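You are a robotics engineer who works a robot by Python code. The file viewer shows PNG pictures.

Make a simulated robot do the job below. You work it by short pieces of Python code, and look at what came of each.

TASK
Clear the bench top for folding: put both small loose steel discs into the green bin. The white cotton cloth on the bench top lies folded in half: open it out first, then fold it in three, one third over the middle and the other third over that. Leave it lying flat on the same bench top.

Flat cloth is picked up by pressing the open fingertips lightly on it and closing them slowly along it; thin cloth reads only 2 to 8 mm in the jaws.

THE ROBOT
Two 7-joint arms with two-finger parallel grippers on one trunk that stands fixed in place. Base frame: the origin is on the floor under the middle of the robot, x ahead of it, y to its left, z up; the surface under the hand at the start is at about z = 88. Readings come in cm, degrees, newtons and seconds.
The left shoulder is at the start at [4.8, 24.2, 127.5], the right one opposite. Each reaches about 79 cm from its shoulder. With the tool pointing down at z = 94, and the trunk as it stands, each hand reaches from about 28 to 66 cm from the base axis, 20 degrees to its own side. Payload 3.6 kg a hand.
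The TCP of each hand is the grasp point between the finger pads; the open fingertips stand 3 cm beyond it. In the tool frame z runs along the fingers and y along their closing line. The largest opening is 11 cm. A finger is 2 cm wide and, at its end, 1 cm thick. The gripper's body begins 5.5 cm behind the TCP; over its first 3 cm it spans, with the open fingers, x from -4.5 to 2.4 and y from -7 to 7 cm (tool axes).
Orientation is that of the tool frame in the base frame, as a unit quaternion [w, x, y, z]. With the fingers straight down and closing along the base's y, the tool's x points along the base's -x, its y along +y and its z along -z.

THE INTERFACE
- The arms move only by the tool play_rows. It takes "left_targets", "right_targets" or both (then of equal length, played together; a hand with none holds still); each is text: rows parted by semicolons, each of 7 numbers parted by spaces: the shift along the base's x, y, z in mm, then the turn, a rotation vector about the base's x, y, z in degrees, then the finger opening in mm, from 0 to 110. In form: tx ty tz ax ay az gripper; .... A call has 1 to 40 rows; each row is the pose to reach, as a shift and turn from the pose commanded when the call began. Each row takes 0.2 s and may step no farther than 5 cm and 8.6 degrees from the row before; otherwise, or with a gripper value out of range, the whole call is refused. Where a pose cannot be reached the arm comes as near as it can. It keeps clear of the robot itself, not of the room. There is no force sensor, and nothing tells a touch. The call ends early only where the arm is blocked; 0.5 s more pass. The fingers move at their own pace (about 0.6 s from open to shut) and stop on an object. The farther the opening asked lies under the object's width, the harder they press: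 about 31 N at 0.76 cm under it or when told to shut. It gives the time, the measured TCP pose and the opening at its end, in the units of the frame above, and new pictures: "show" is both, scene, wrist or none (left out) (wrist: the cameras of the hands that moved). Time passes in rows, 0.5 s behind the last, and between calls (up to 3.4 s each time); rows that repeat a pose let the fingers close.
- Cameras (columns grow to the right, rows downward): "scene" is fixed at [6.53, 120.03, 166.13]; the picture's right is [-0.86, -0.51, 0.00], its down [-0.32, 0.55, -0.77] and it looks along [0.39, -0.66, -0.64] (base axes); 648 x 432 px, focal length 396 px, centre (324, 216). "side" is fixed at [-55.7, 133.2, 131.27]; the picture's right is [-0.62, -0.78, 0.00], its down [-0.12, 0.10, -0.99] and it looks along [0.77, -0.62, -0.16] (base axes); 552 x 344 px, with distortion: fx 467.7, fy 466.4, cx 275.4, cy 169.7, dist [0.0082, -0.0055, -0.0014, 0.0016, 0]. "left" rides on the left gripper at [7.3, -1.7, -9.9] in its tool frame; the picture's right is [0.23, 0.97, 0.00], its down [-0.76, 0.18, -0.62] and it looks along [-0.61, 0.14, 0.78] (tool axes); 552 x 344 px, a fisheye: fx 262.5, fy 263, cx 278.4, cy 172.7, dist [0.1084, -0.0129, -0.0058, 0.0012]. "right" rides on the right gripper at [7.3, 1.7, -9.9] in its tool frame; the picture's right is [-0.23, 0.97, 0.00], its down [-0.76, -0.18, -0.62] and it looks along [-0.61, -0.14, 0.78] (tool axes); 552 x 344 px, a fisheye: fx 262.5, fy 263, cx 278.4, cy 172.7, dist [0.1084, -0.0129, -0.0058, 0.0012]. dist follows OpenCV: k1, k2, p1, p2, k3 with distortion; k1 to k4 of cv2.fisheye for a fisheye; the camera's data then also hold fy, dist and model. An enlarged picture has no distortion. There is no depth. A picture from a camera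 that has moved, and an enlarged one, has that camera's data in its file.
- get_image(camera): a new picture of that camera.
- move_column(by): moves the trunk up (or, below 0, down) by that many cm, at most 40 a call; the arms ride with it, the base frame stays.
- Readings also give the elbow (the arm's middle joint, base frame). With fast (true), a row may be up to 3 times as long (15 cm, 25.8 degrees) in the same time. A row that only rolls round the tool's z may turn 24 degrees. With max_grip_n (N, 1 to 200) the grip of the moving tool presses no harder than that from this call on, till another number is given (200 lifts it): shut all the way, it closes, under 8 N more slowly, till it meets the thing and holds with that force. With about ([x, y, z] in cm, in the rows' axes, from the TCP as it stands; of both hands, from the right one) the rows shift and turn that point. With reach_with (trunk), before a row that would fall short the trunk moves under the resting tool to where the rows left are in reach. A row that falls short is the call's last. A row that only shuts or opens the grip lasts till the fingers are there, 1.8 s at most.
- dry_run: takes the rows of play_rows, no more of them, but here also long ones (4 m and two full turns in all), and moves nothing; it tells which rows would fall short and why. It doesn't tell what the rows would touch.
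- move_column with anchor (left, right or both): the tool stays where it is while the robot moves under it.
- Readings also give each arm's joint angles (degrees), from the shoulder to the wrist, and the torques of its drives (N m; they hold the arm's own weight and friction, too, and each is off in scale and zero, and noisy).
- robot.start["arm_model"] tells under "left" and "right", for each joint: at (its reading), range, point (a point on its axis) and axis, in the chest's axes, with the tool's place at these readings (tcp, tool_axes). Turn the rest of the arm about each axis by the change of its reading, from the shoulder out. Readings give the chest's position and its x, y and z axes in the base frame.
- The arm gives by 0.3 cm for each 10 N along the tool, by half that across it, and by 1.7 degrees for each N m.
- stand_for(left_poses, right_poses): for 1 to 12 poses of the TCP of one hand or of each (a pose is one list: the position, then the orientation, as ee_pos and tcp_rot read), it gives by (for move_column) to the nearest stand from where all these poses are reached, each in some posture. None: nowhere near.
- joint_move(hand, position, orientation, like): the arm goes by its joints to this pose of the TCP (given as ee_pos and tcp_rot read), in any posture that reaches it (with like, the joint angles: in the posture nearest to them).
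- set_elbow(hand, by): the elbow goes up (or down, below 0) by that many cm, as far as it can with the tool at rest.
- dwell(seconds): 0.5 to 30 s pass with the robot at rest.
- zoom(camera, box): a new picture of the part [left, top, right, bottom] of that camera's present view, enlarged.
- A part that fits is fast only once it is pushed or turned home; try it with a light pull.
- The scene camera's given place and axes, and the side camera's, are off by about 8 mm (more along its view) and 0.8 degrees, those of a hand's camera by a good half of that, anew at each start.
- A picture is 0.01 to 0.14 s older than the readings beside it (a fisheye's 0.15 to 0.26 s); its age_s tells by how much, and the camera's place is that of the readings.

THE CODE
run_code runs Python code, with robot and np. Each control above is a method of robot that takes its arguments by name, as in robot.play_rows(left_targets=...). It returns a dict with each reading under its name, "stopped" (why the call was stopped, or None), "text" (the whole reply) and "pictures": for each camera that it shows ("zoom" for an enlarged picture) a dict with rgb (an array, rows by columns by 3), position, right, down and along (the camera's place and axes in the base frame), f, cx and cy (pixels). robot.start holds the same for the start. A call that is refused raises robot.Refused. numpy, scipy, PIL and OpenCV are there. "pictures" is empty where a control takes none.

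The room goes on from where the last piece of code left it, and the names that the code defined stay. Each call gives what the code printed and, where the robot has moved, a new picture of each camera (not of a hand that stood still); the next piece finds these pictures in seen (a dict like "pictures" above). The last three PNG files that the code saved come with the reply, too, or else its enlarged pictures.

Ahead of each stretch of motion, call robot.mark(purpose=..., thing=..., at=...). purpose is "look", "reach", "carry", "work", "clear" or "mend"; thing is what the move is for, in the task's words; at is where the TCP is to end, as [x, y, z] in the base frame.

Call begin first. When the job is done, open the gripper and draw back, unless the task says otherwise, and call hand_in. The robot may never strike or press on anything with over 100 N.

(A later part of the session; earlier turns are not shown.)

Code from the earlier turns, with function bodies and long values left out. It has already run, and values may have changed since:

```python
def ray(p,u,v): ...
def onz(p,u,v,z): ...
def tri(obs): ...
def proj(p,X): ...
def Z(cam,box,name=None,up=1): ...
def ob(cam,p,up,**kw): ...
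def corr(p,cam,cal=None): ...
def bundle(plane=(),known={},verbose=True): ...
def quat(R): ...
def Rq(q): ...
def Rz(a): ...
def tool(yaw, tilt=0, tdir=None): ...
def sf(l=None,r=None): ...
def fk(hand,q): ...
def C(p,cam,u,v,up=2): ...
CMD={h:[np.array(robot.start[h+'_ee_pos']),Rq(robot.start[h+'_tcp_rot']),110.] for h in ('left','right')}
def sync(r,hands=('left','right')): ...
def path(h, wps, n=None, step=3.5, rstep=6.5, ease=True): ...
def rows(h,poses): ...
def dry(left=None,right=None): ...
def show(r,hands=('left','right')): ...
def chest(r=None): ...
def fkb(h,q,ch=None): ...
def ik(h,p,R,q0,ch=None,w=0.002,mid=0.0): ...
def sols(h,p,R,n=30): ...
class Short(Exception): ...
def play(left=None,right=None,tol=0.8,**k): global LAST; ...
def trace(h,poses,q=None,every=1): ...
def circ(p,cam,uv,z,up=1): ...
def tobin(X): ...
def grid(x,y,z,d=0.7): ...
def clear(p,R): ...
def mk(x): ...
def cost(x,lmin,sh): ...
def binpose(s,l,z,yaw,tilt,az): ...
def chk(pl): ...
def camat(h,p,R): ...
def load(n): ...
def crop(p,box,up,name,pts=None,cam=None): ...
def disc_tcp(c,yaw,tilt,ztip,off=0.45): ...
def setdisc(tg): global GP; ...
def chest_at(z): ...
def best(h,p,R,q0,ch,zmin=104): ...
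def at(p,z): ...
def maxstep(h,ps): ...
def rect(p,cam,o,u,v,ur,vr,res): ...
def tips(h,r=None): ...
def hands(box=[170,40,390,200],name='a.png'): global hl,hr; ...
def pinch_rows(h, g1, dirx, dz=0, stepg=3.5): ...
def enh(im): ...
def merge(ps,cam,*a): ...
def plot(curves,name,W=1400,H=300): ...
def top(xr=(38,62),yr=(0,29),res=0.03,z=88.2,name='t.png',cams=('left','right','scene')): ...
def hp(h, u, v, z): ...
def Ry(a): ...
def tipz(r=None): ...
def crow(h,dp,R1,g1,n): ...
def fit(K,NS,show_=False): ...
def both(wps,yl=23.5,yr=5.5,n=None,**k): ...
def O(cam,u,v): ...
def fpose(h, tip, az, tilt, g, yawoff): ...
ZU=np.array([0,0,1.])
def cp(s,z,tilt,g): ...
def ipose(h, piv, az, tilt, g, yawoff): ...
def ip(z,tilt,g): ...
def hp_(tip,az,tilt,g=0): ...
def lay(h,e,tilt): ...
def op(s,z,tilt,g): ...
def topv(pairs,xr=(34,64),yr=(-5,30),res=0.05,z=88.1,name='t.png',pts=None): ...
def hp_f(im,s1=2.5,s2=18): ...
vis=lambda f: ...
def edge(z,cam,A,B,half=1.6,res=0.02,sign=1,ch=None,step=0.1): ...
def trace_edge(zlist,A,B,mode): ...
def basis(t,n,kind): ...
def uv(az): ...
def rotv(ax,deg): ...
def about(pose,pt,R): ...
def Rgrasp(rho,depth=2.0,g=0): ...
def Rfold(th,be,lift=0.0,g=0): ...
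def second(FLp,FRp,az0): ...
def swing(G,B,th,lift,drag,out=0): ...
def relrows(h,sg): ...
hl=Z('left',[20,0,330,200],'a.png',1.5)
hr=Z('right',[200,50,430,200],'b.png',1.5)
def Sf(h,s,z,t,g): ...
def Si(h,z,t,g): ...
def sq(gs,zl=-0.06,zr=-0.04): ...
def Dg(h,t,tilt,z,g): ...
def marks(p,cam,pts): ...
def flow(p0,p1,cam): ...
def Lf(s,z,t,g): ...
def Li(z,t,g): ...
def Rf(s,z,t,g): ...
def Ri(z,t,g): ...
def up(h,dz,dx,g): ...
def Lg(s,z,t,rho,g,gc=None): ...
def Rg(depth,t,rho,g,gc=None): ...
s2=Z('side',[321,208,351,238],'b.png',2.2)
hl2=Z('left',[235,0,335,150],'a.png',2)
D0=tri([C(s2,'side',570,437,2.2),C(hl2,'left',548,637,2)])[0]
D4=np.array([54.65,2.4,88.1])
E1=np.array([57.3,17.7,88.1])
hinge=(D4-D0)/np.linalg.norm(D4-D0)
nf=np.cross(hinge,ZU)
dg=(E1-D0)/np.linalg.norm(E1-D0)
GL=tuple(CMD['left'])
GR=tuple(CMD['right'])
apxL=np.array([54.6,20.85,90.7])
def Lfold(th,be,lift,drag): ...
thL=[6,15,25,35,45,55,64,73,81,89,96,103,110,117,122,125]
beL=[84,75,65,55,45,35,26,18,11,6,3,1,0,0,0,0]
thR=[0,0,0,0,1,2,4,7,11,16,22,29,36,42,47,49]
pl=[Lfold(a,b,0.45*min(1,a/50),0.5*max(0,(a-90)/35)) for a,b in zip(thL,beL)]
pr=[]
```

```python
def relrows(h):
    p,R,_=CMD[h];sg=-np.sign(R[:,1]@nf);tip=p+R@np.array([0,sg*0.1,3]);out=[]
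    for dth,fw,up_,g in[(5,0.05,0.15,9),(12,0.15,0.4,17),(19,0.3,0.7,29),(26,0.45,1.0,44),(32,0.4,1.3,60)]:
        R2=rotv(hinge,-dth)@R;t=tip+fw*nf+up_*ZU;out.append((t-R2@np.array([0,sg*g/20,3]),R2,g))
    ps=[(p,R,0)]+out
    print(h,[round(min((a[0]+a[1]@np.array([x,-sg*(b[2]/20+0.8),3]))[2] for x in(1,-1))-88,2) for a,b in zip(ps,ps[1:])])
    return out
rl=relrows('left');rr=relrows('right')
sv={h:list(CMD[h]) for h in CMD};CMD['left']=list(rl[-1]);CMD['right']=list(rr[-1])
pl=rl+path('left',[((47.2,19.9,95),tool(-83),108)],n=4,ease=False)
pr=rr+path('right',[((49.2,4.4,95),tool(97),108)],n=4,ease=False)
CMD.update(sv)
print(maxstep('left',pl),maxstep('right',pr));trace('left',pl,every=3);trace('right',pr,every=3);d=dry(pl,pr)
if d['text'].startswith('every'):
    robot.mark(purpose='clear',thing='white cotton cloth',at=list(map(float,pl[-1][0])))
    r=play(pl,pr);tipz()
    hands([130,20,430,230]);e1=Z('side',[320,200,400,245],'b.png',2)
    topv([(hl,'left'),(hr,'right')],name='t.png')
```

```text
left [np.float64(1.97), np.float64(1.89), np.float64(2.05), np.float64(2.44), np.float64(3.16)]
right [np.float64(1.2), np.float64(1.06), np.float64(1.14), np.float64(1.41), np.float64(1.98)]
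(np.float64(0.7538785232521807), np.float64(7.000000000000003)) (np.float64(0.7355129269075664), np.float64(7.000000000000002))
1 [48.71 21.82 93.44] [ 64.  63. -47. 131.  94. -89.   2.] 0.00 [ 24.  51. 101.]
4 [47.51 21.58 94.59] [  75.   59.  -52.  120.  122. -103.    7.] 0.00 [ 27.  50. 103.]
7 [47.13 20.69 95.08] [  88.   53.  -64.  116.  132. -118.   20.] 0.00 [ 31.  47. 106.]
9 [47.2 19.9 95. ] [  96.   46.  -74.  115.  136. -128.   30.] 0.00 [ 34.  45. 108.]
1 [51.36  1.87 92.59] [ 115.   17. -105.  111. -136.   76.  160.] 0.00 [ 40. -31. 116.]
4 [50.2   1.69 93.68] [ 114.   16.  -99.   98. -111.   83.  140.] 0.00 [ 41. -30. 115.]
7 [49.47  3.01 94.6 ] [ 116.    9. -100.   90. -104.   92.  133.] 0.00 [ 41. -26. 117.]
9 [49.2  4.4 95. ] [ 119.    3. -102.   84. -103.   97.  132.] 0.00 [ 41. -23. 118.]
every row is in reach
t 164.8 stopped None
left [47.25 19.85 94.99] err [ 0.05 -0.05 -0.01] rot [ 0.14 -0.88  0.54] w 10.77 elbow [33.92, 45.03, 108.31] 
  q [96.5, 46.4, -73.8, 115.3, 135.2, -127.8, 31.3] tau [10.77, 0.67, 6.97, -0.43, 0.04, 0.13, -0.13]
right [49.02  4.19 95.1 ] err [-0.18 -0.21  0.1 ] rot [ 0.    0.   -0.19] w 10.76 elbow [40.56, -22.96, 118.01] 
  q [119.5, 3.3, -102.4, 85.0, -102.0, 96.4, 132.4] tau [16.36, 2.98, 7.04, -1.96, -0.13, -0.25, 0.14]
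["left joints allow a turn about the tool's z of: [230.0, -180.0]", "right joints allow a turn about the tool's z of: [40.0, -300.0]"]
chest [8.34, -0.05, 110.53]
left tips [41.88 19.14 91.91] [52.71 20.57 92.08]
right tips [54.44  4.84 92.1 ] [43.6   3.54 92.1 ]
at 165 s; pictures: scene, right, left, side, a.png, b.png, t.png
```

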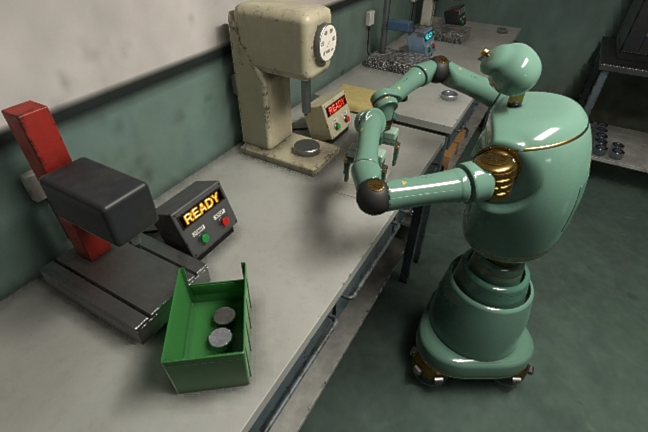

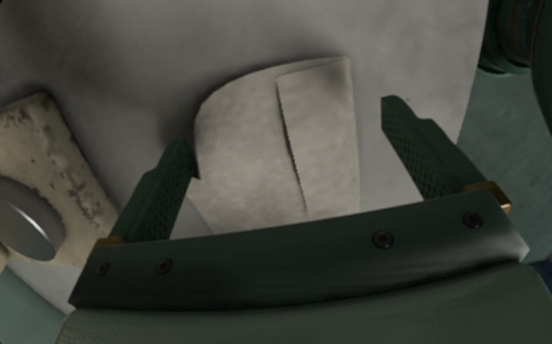

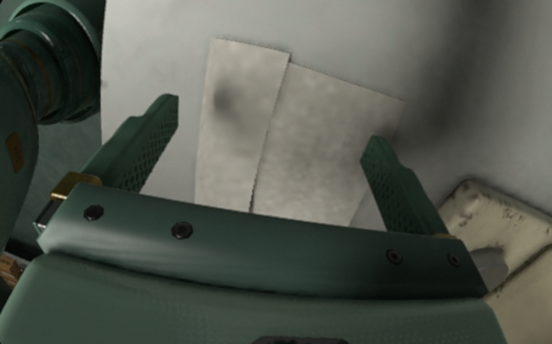

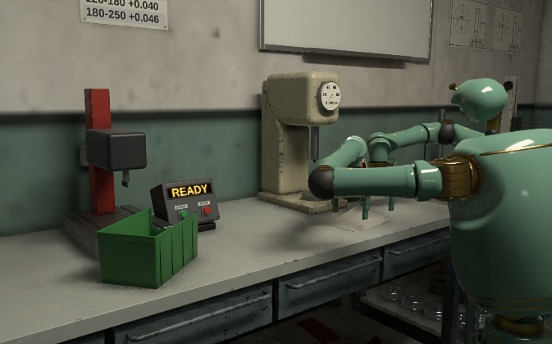

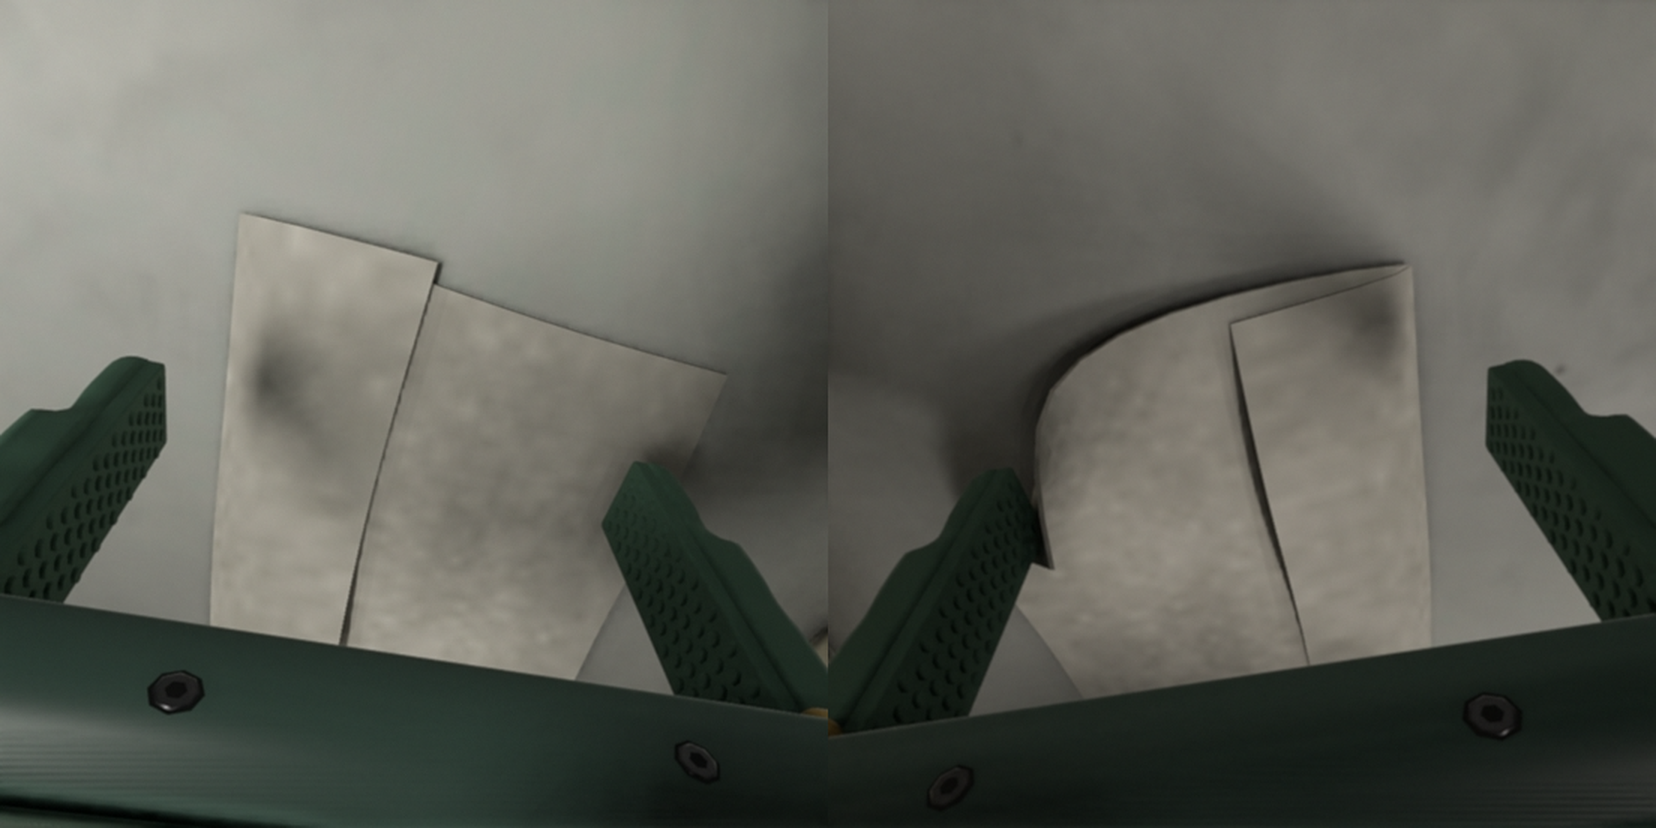

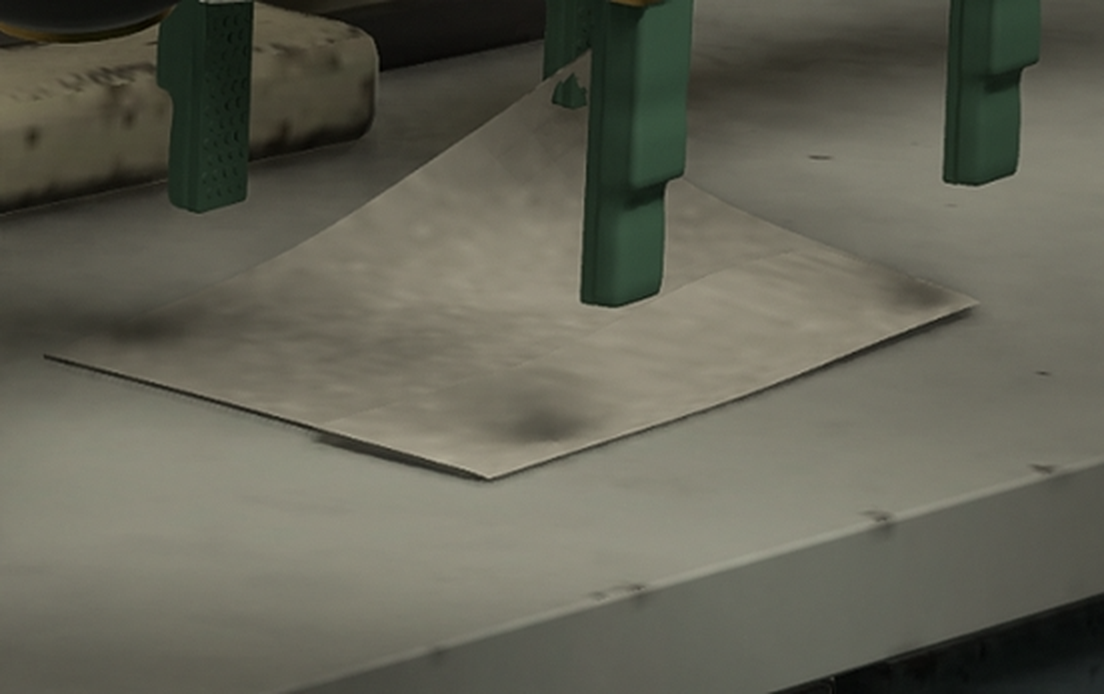

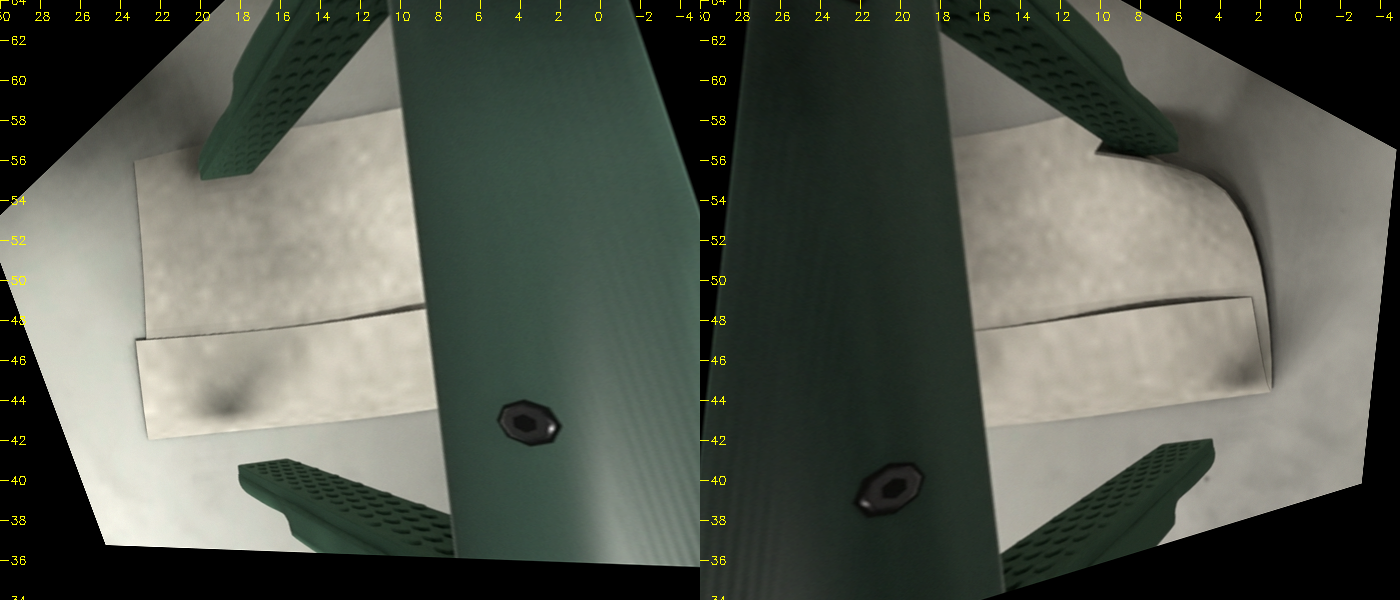

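```python
hr2=Z('right',[155,120,235,200],'a.png',1.8);s2=Z('side',[353,196,383,220],'b.png',2);sc=Z('scene',[335,140,400,195],'c.png',1.8)
```

```text
at 165 s; pictures: a.png, b.png, c.png
```

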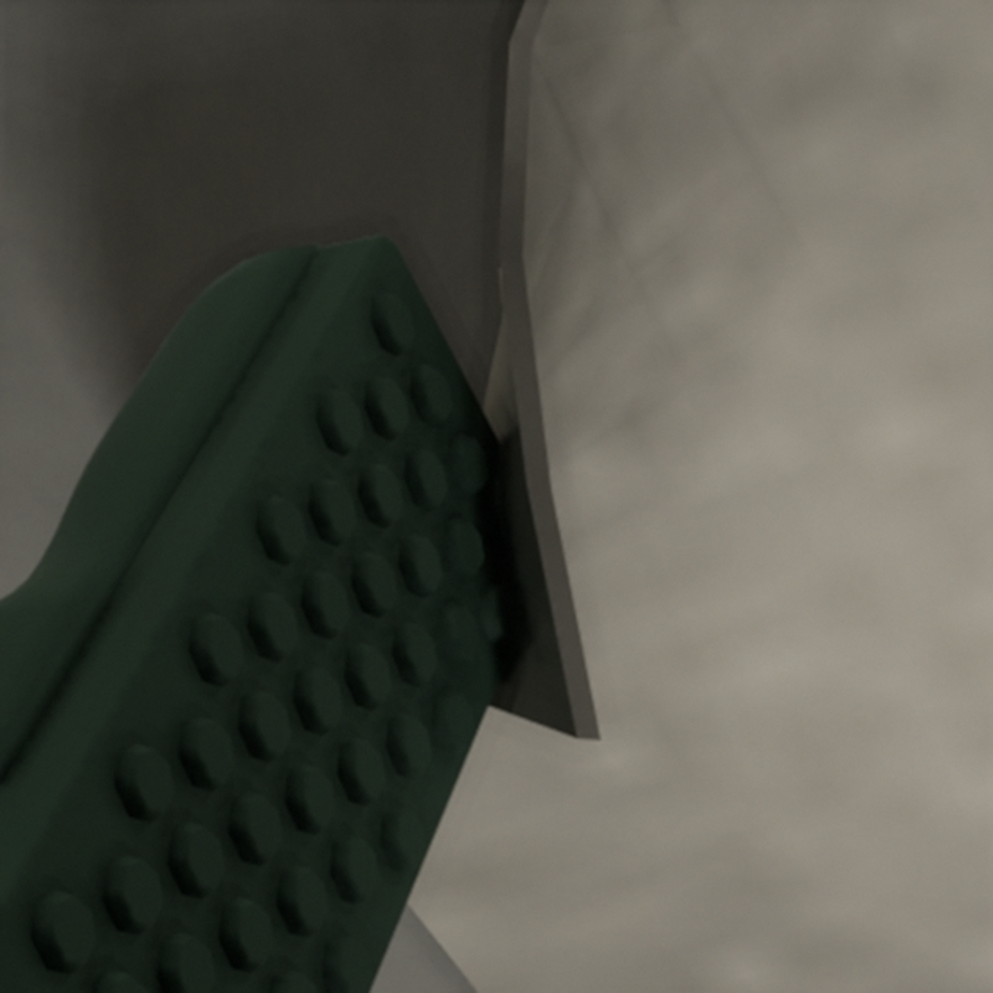

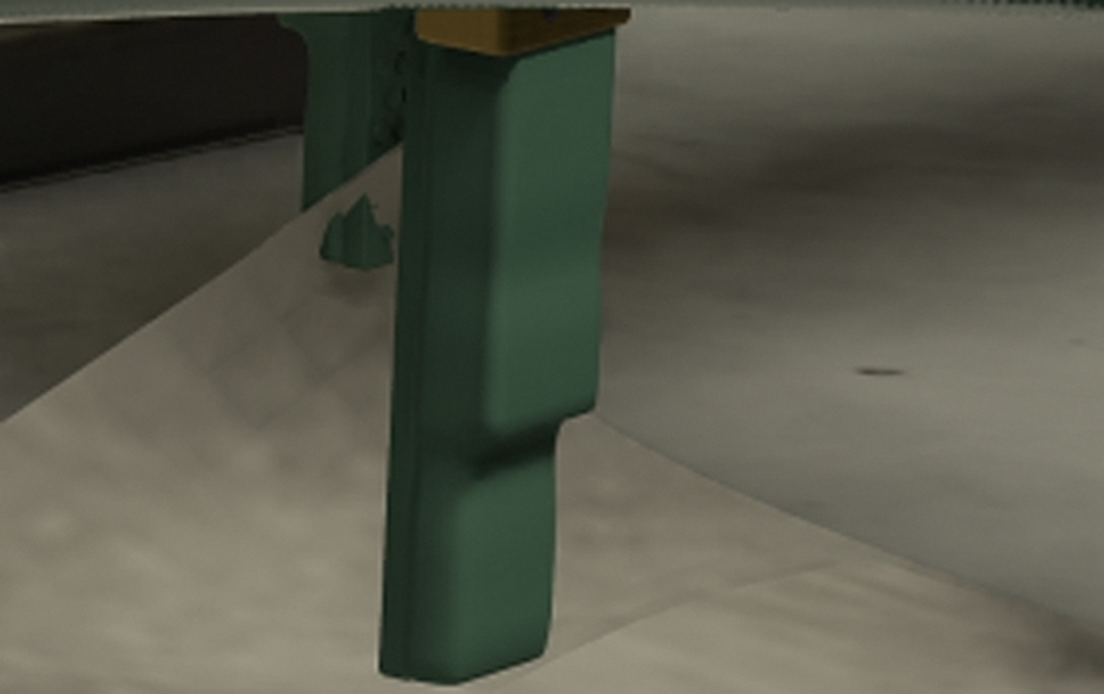

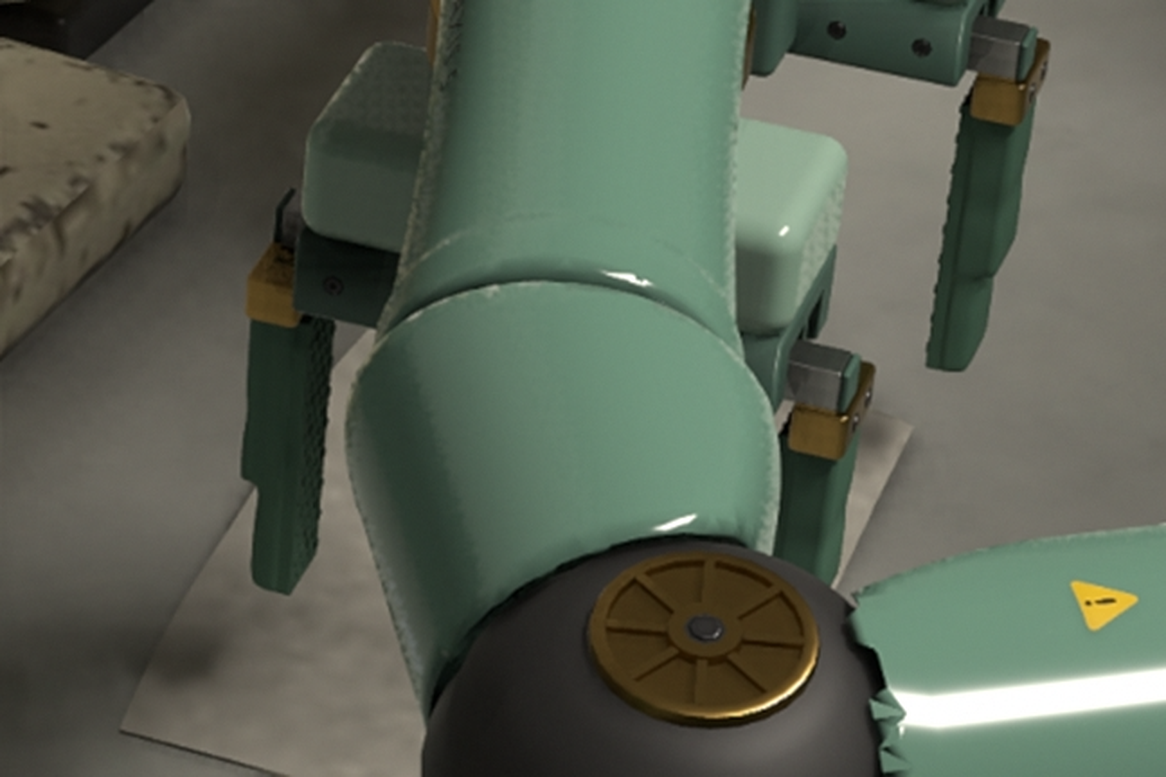

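```python
def rayof(p,cam,u,v,up): return ray(*C(p,cam,u,v,up))
def on_sideline(pa,pb,obs):
    o,d1=rayof(*pa);_,d2=rayof(*pb);n=np.cross(d1,d2);o2,d=rayof(*obs);return o2+d*((o-o2)@n)/(d@n)
ap=on_sideline((s2,'side',305,210,2),(s2,'side',403,143,2),(hr2,'right',588,738,1.8));print('apex',ap)
e_=on_sideline((s2,'side',305,210,2),(s2,'side',403,143,2),(hr2,'right',488,705,1.8));print('edge',e_)
for uv_ in[(188,607),(220,650),(255,698)]:
    print('far edge',on_sideline((e1,'side',330,228,2),(e1,'side',480,128,2),(hr,'right',*uv_,1.5)))
print('tips',[t.round(2) for t in tips('right')])
for uv_ in[(207,440),(222,390),(250,355),(300,328)]:
    print('side edge',on_sideline((e1,'side',690,183,2),(e1,'side',800,235,2),(hr,'right',*uv_,1.5)))
print('corner in side',proj(corr(s2,'side'),np.array(tips('right')))*2)
```

```text
apex [53.51  5.58 94.12]
edge [54.2   5.78 93.55]
far edge [57.43 10.71 89.48]
far edge [57.77 14.37 88.05]
far edge [58.4  20.32 85.67]
tips [array([54.56,  3.84, 92.1 ]), array([54.32,  5.83, 92.1 ]), array([43.72,  2.55, 92.1 ]), array([43.48,  4.54, 92.1 ])]
side edge [54.29  3.98 90.78]
side edge [53.74  2.95 90.2 ]
side edge [52.94  2.3  89.76]
side edge [51.64  1.9  89.35]
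corner in side [[ 454.    246.3 ]
 [ 362.81  271.97]
 [1219.93  394.8 ]
 [1131.13  422.97]]
at 165 s; pictures: none, as the robot has not moved
```

```python
pl=path('left',[((52.0,19.4,94.5),tool(-80),108)],n=6)
pr=path('right',[((52,3.7,95.2),tool(97),108),((54.8,4.4,94.8),tool(96),108)],n=6)
print(maxstep('left',pl),maxstep('right',pr));d=dry(pl,pr)
if d['text'].startswith('every'):
    robot.mark(purpose='mend',thing='white cotton cloth',at=list(map(float,pr[-1][0])))
    r=play(pl,pr);tipz()
    hands([110,10,450,240]);e1=Z('side',[305,195,400,245],'b.png',2)
    topv([(hl,'left'),(hr,'right')],name='t.png')
```

```text
(np.float64(1.0426911817611597), np.float64(0.6447238350482213)) (np.float64(1.2124458042079234), np.float64(0.4130396659327153))
every row is in reach
t 166.5 stopped None
left [51.95 19.42 94.5 ] err [-0.05  0.02  0.  ] rot [ 0.1  -0.24  0.23] w 10.77 elbow [35.62, 42.27, 107.65] 
  q [96.0, 40.8, -73.8, 102.8, 132.6, -128.2, 26.9] tau [11.89, 0.75, 7.48, -0.03, -0.04, 0.19, -0.02]
right [54.67  4.34 94.78] err [-0.13 -0.06 -0.02] rot [-0.23 -0.26 -0.16] w 10.76 elbow [40.74, -20.81, 117.04] 
  q [118.0, -1.1, -105.0, 68.8, -100.9, 98.2, 120.7] tau [18.48, 3.72, 6.08, -2.14, -0.14, -0.28, 0.14]
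["left joints allow a turn about the tool's z of: [220.0, -190.0]", "right joints allow a turn about the tool's z of: [50.0, -290.0]"]
chest [8.32, -0.05, 110.53]
left tips [46.58 18.46 91.48] [57.34 20.4  91.52]
right tips [60.11  4.88 91.8 ] [49.25  3.77 91.76]
at 166 s; pictures: scene, right, left, side, a.png, b.png, t.png
```

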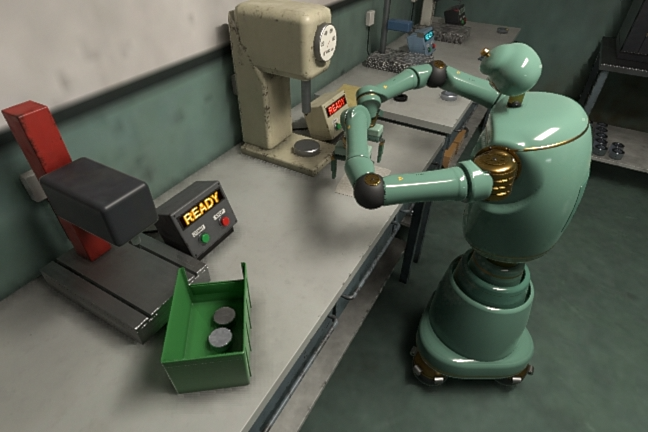

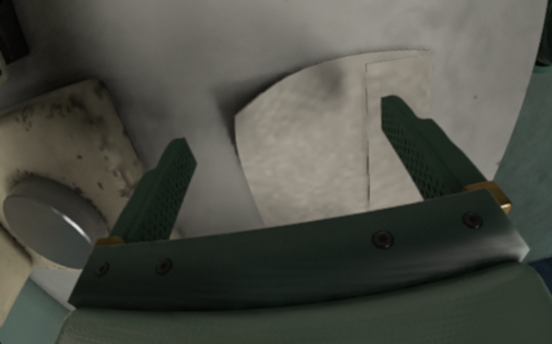

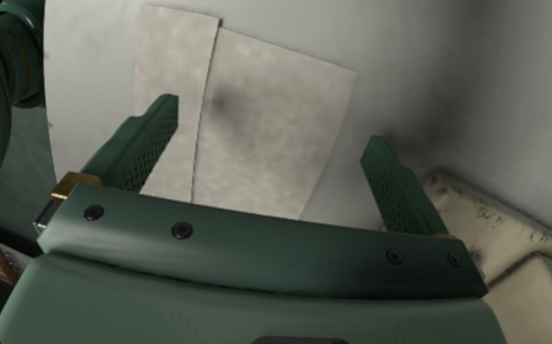

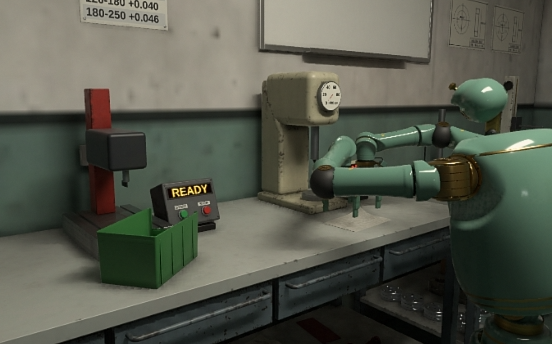

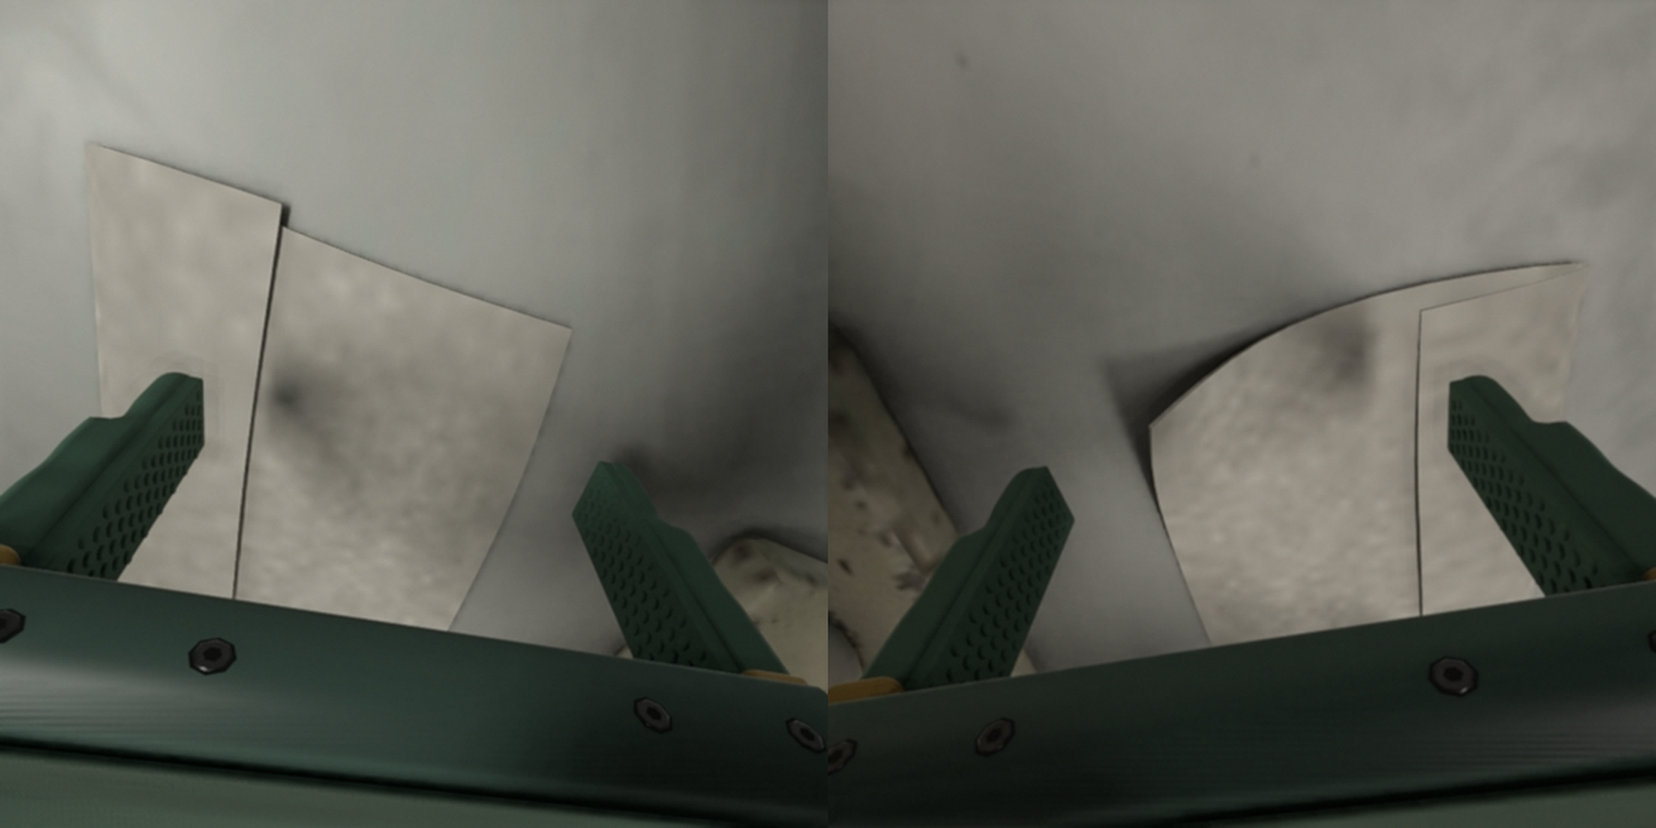

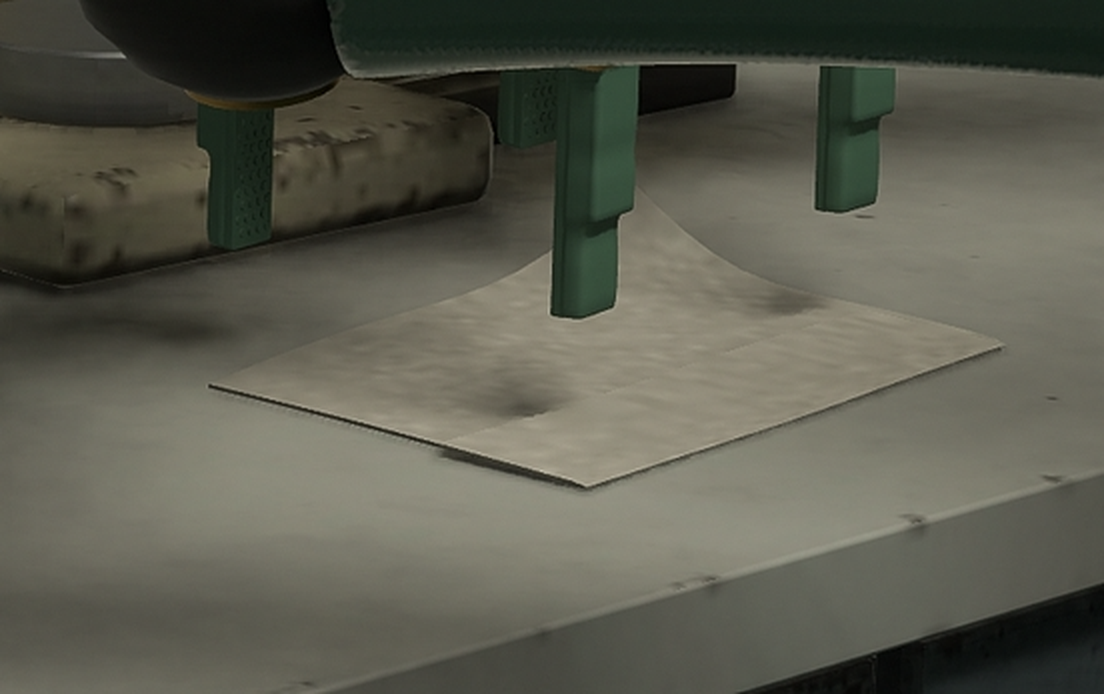

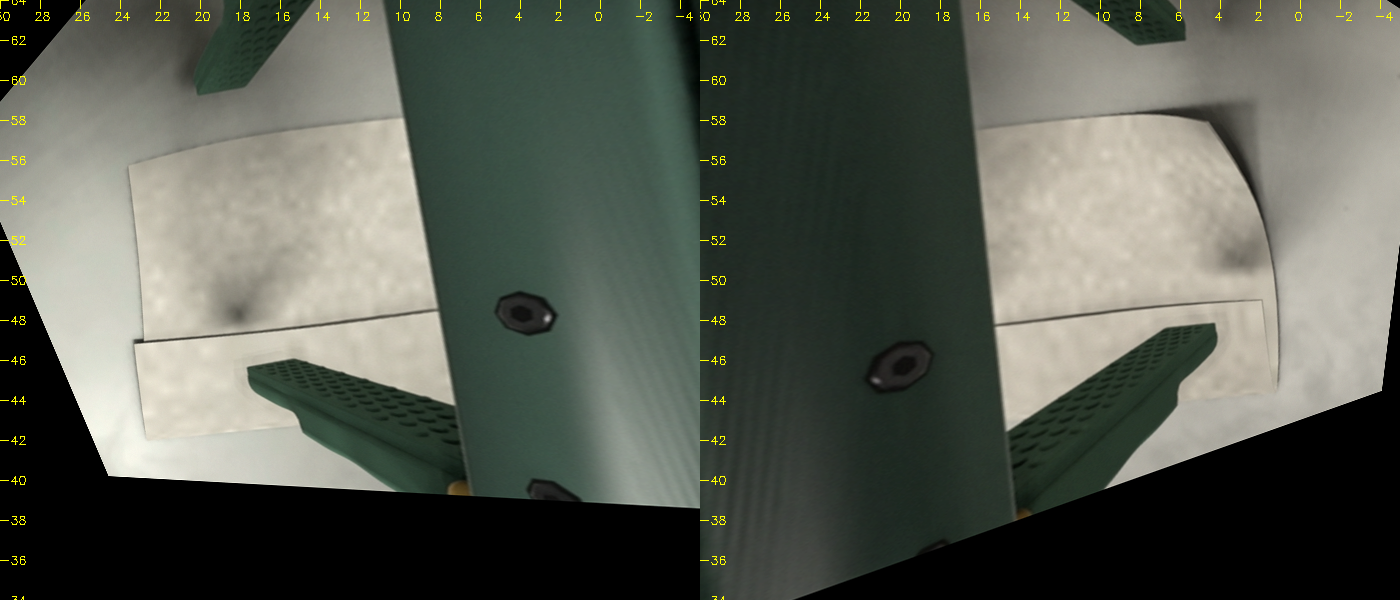

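```python
h0r=hr
r=robot.dwell(seconds=1.5);LAST=r
hands([110,10,450,240]);e1=Z('side',[305,195,400,245],'b.png',2);sc=Z('scene',[325,145,410,215],'c.png',1.6)
```

```text
at 168 s; pictures: scene, side, a.png, b.png, c.png
```

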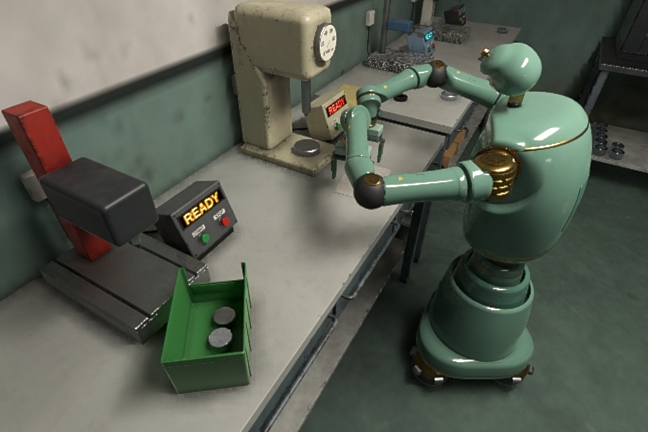

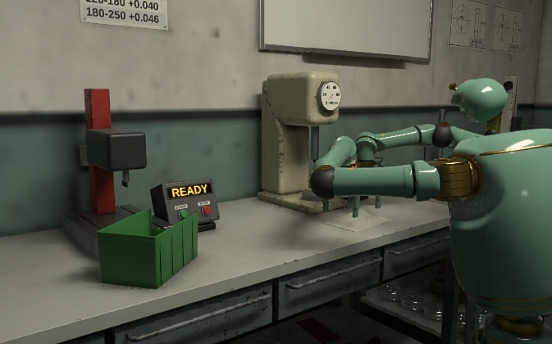

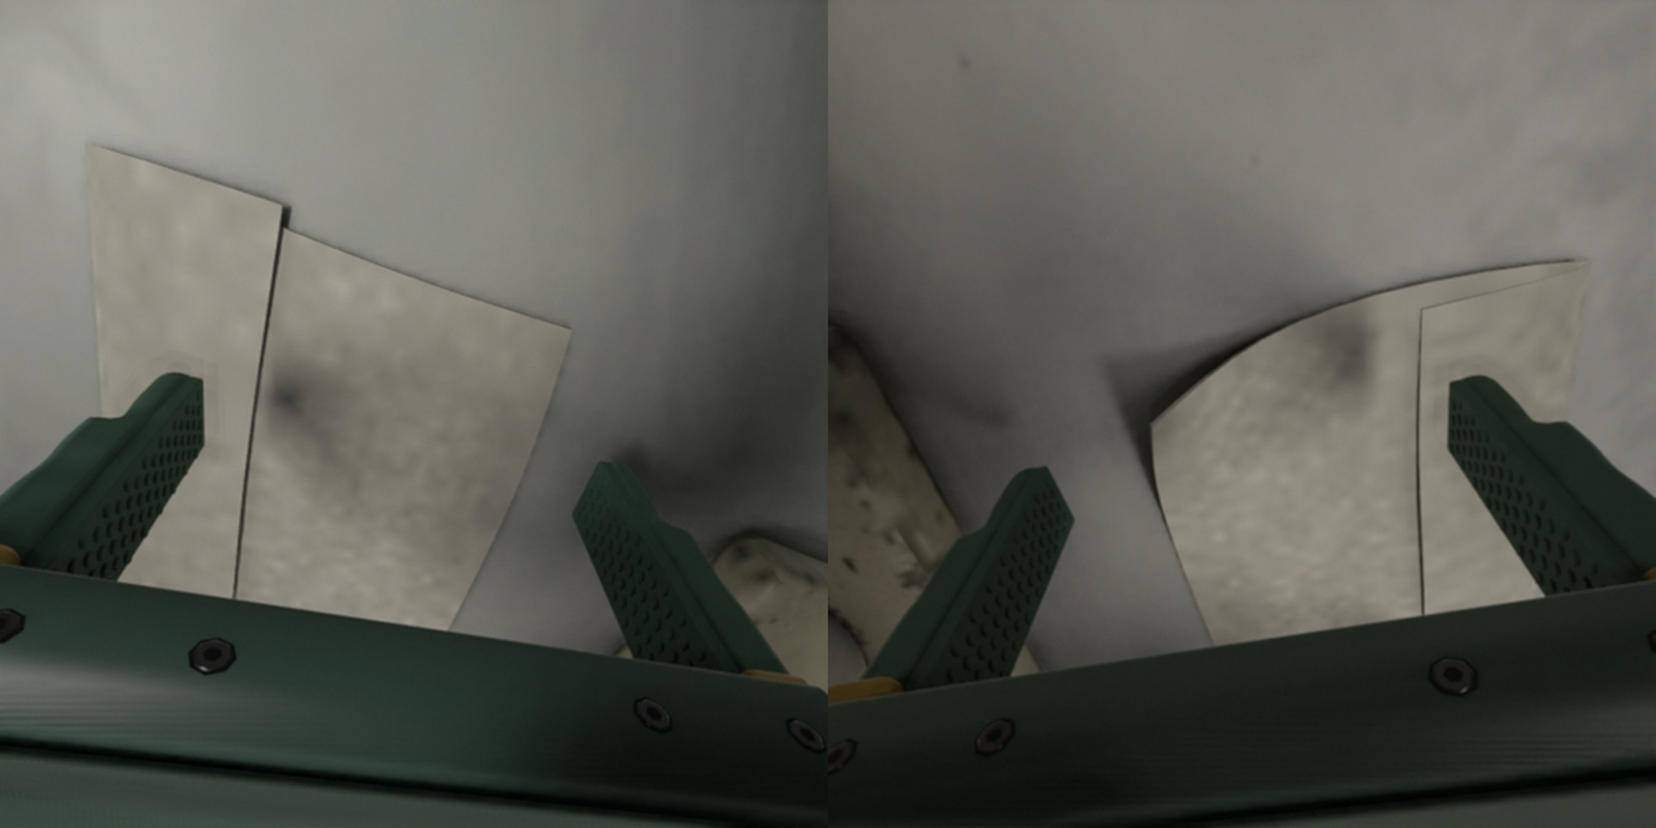

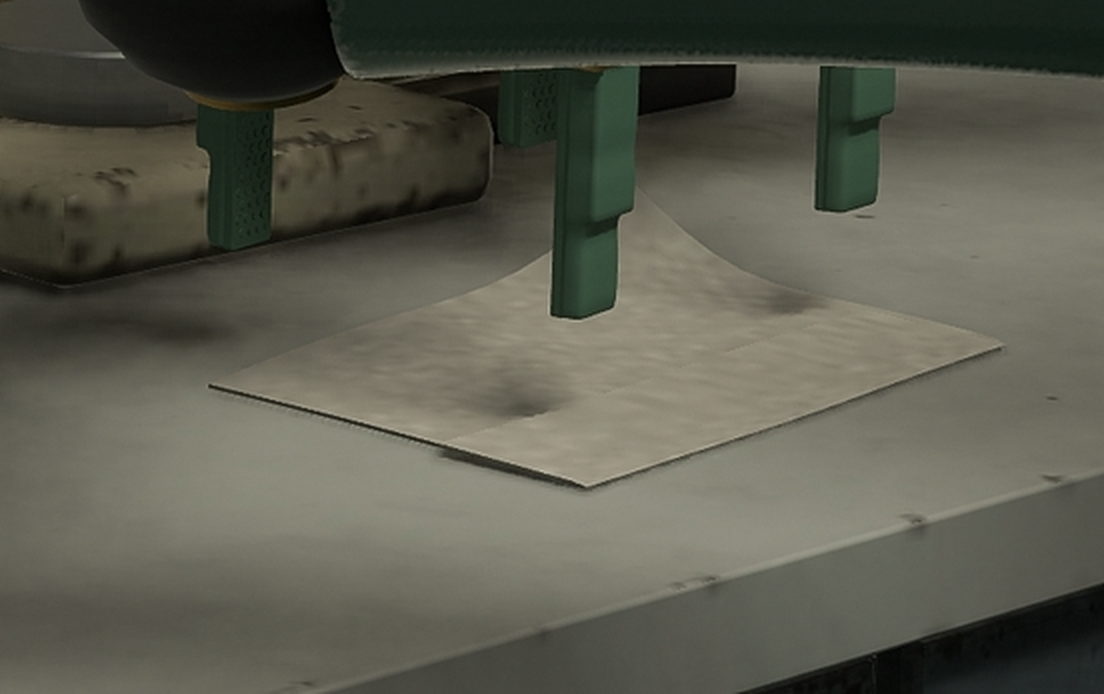

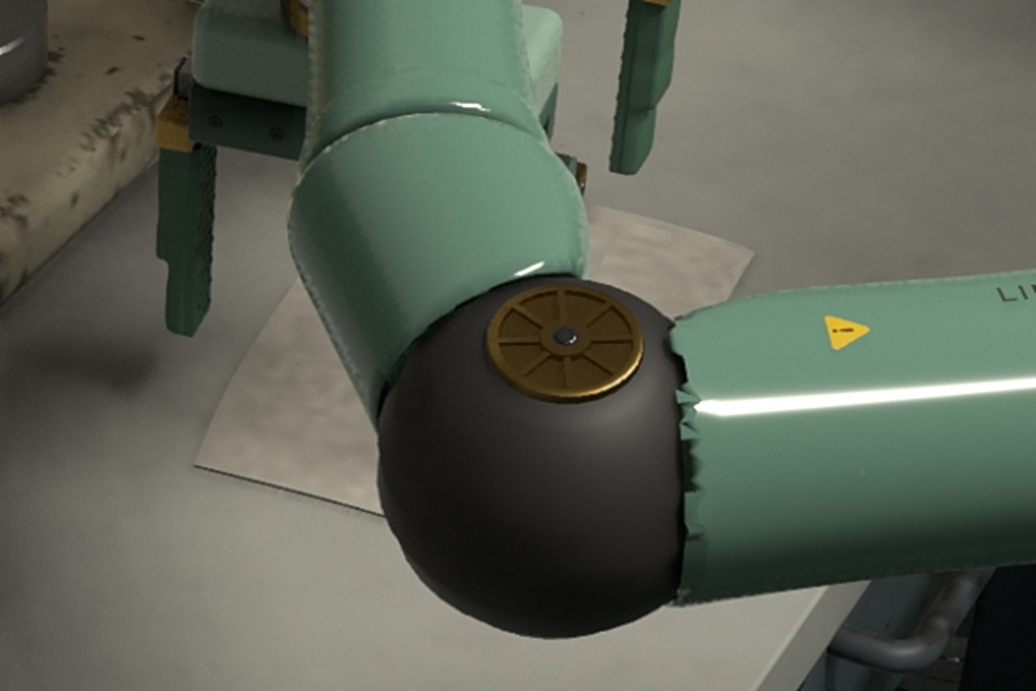

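```python
FE={'left':np.array([56.58,20.35,88]),'right':np.array([58.3,5.55,88])};AZ2={'left':188,'right':185};YO2={'left':90,'right':-90}
def Ff(h,s,z,t,g): return fpose(h,FE[h]+s*uv(AZ2[h])+z*ZU,AZ2[h],t,g,YO2[h])
def Fi(h,z,t,g,sp=10.7): return ipose(h,FE[h]+sp*uv(AZ2[h])+z*ZU,AZ2[h],t,g,YO2[h])
print(onz(*C(hl,'left',571,328,1.5),88.15),onz(*C(hl,'left',533,450,1.5),88.15),onz(*C(hl,'left',496,543,1.5),88.15),onz(*C(hr,'right',335,520,1.5),88.3))
pl=path('left',[Ff('left',-0.9,1.8,2.5,108),Ff('left',-0.9,-0.17,2.5,108)],n=5)
pr=path('right',[Ff('right',-0.9,1.8,2.2,108),Ff('right',-0.9,-0.2,2.2,108)],n=5)
def lift(h,t0):
    gs=[108,101,94,88,82,77,72];o=[]
    for a,b in zip(gs,gs[1:]+gs[-1:]): o.append((*Fi(h,0.24,t0*11.6/(b/10+0.8),b)[:2],a))
    return o+[Fi(h,0.26,t,72) for t in(-2,-7,-12,-16)]
ll,lr=lift('left',2.4),lift('right',2.15)
trace('left',pl+ll+[Fi('left',0.26,-27,68)],every=4);trace('right',pr+lr+[Fi('right',0.26,-27,68)],every=4)
d=dry(pl+ll,pr+lr)
if d['text'].startswith('every'):
    robot.mark(purpose='mend',thing='white cotton cloth',at=list(map(float,pl[-1][0])))
    r=play(pl,pr);tipz()
    hands([110,10,450,240]);e1=Z('side',[305,195,400,245],'b.png',2)
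```

```text
[55.69 23.65 88.15] [56.83 19.63 88.15] [57.68 15.42 88.15] [58.27  8.49 88.3 ]
1 [52.12 19.55 94.06] [  95.   41.  -73.  101.  133. -128.   25.] 0.00 [ 36.  42. 107.]
5 [52.26 19.74 91.06] [  90.   40.  -72.  100.  129. -127.   21.] 0.00 [ 35.  42. 105.]
9 [50.99 19.56 90.97] [  90.   41.  -73.  103.  130. -127.   23.] 0.00 [ 35.  43. 105.]
13 [50.23 19.46 91.41] [  90.   43.  -72.  109.  125. -125.   25.] 0.00 [ 34.  43. 105.]
17 [48.34 19.19 92.84] [  86.   48.  -71.  131.  101. -124.   37.] 0.00 [ 32.  45. 104.]
1 [54.44  4.72 94.32] [ 117.   -2. -105.   67. -100.   98.  120.] 0.00 [ 41. -20. 117.]
5 [53.94  5.17 91.01] [ 113.   -3. -106.   67. -101.   96.  122.] 0.00 [ 41. -20. 115.]
9 [52.66  5.06 91.  ] [ 114.   -2. -105.   71. -101.   96.  125.] 0.00 [ 41. -20. 115.]
13 [51.92  4.99 91.41] [ 115.    0. -105.   78. -105.   93.  132.] 0.00 [ 41. -22. 116.]
17 [50.01  4.82 92.84] [ 120.    4. -107.  103. -130.   87.  163.] 0.00 [ 40. -24. 118.]
every row is in reach
t 169.4 stopped None
left [52.07 19.56 91.2 ] err [-0.19 -0.18  0.14] rot [ 0.32 -0.77  0.59] w 10.76 elbow [35.43, 42.33, 104.88] 
  q [89.4, 40.1, -71.4, 100.8, 128.5, -127.9, 22.6] tau [10.89, 0.75, 6.1, 0.11, -0.02, 0.21, -0.22]
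right [53.83  5.13 91.3 ] err [-0.11 -0.04  0.29] rot [-0.22 -0.26 -0.13] w 10.82 elbow [40.91, -19.98, 114.73] 
  q [113.5, -2.6, -106.0, 67.6, -101.4, 96.0, 123.0] tau [16.75, 3.07, 5.23, -1.26, 0.15, 0.1, 0.12]
["left joints allow a turn about the tool's z of: [210.0, -190.0]", "right joints allow a turn about the tool's z of: [50.0, -290.0]"]
chest [8.34, 0.03, 110.63]
left tips [46.58 18.74 88.36] [57.38 20.37 88.04]
right tips [59.2   5.57 88.11] [48.26  4.64 88.49]
at 169 s; pictures: scene, right, left, side, a.png, b.png
```

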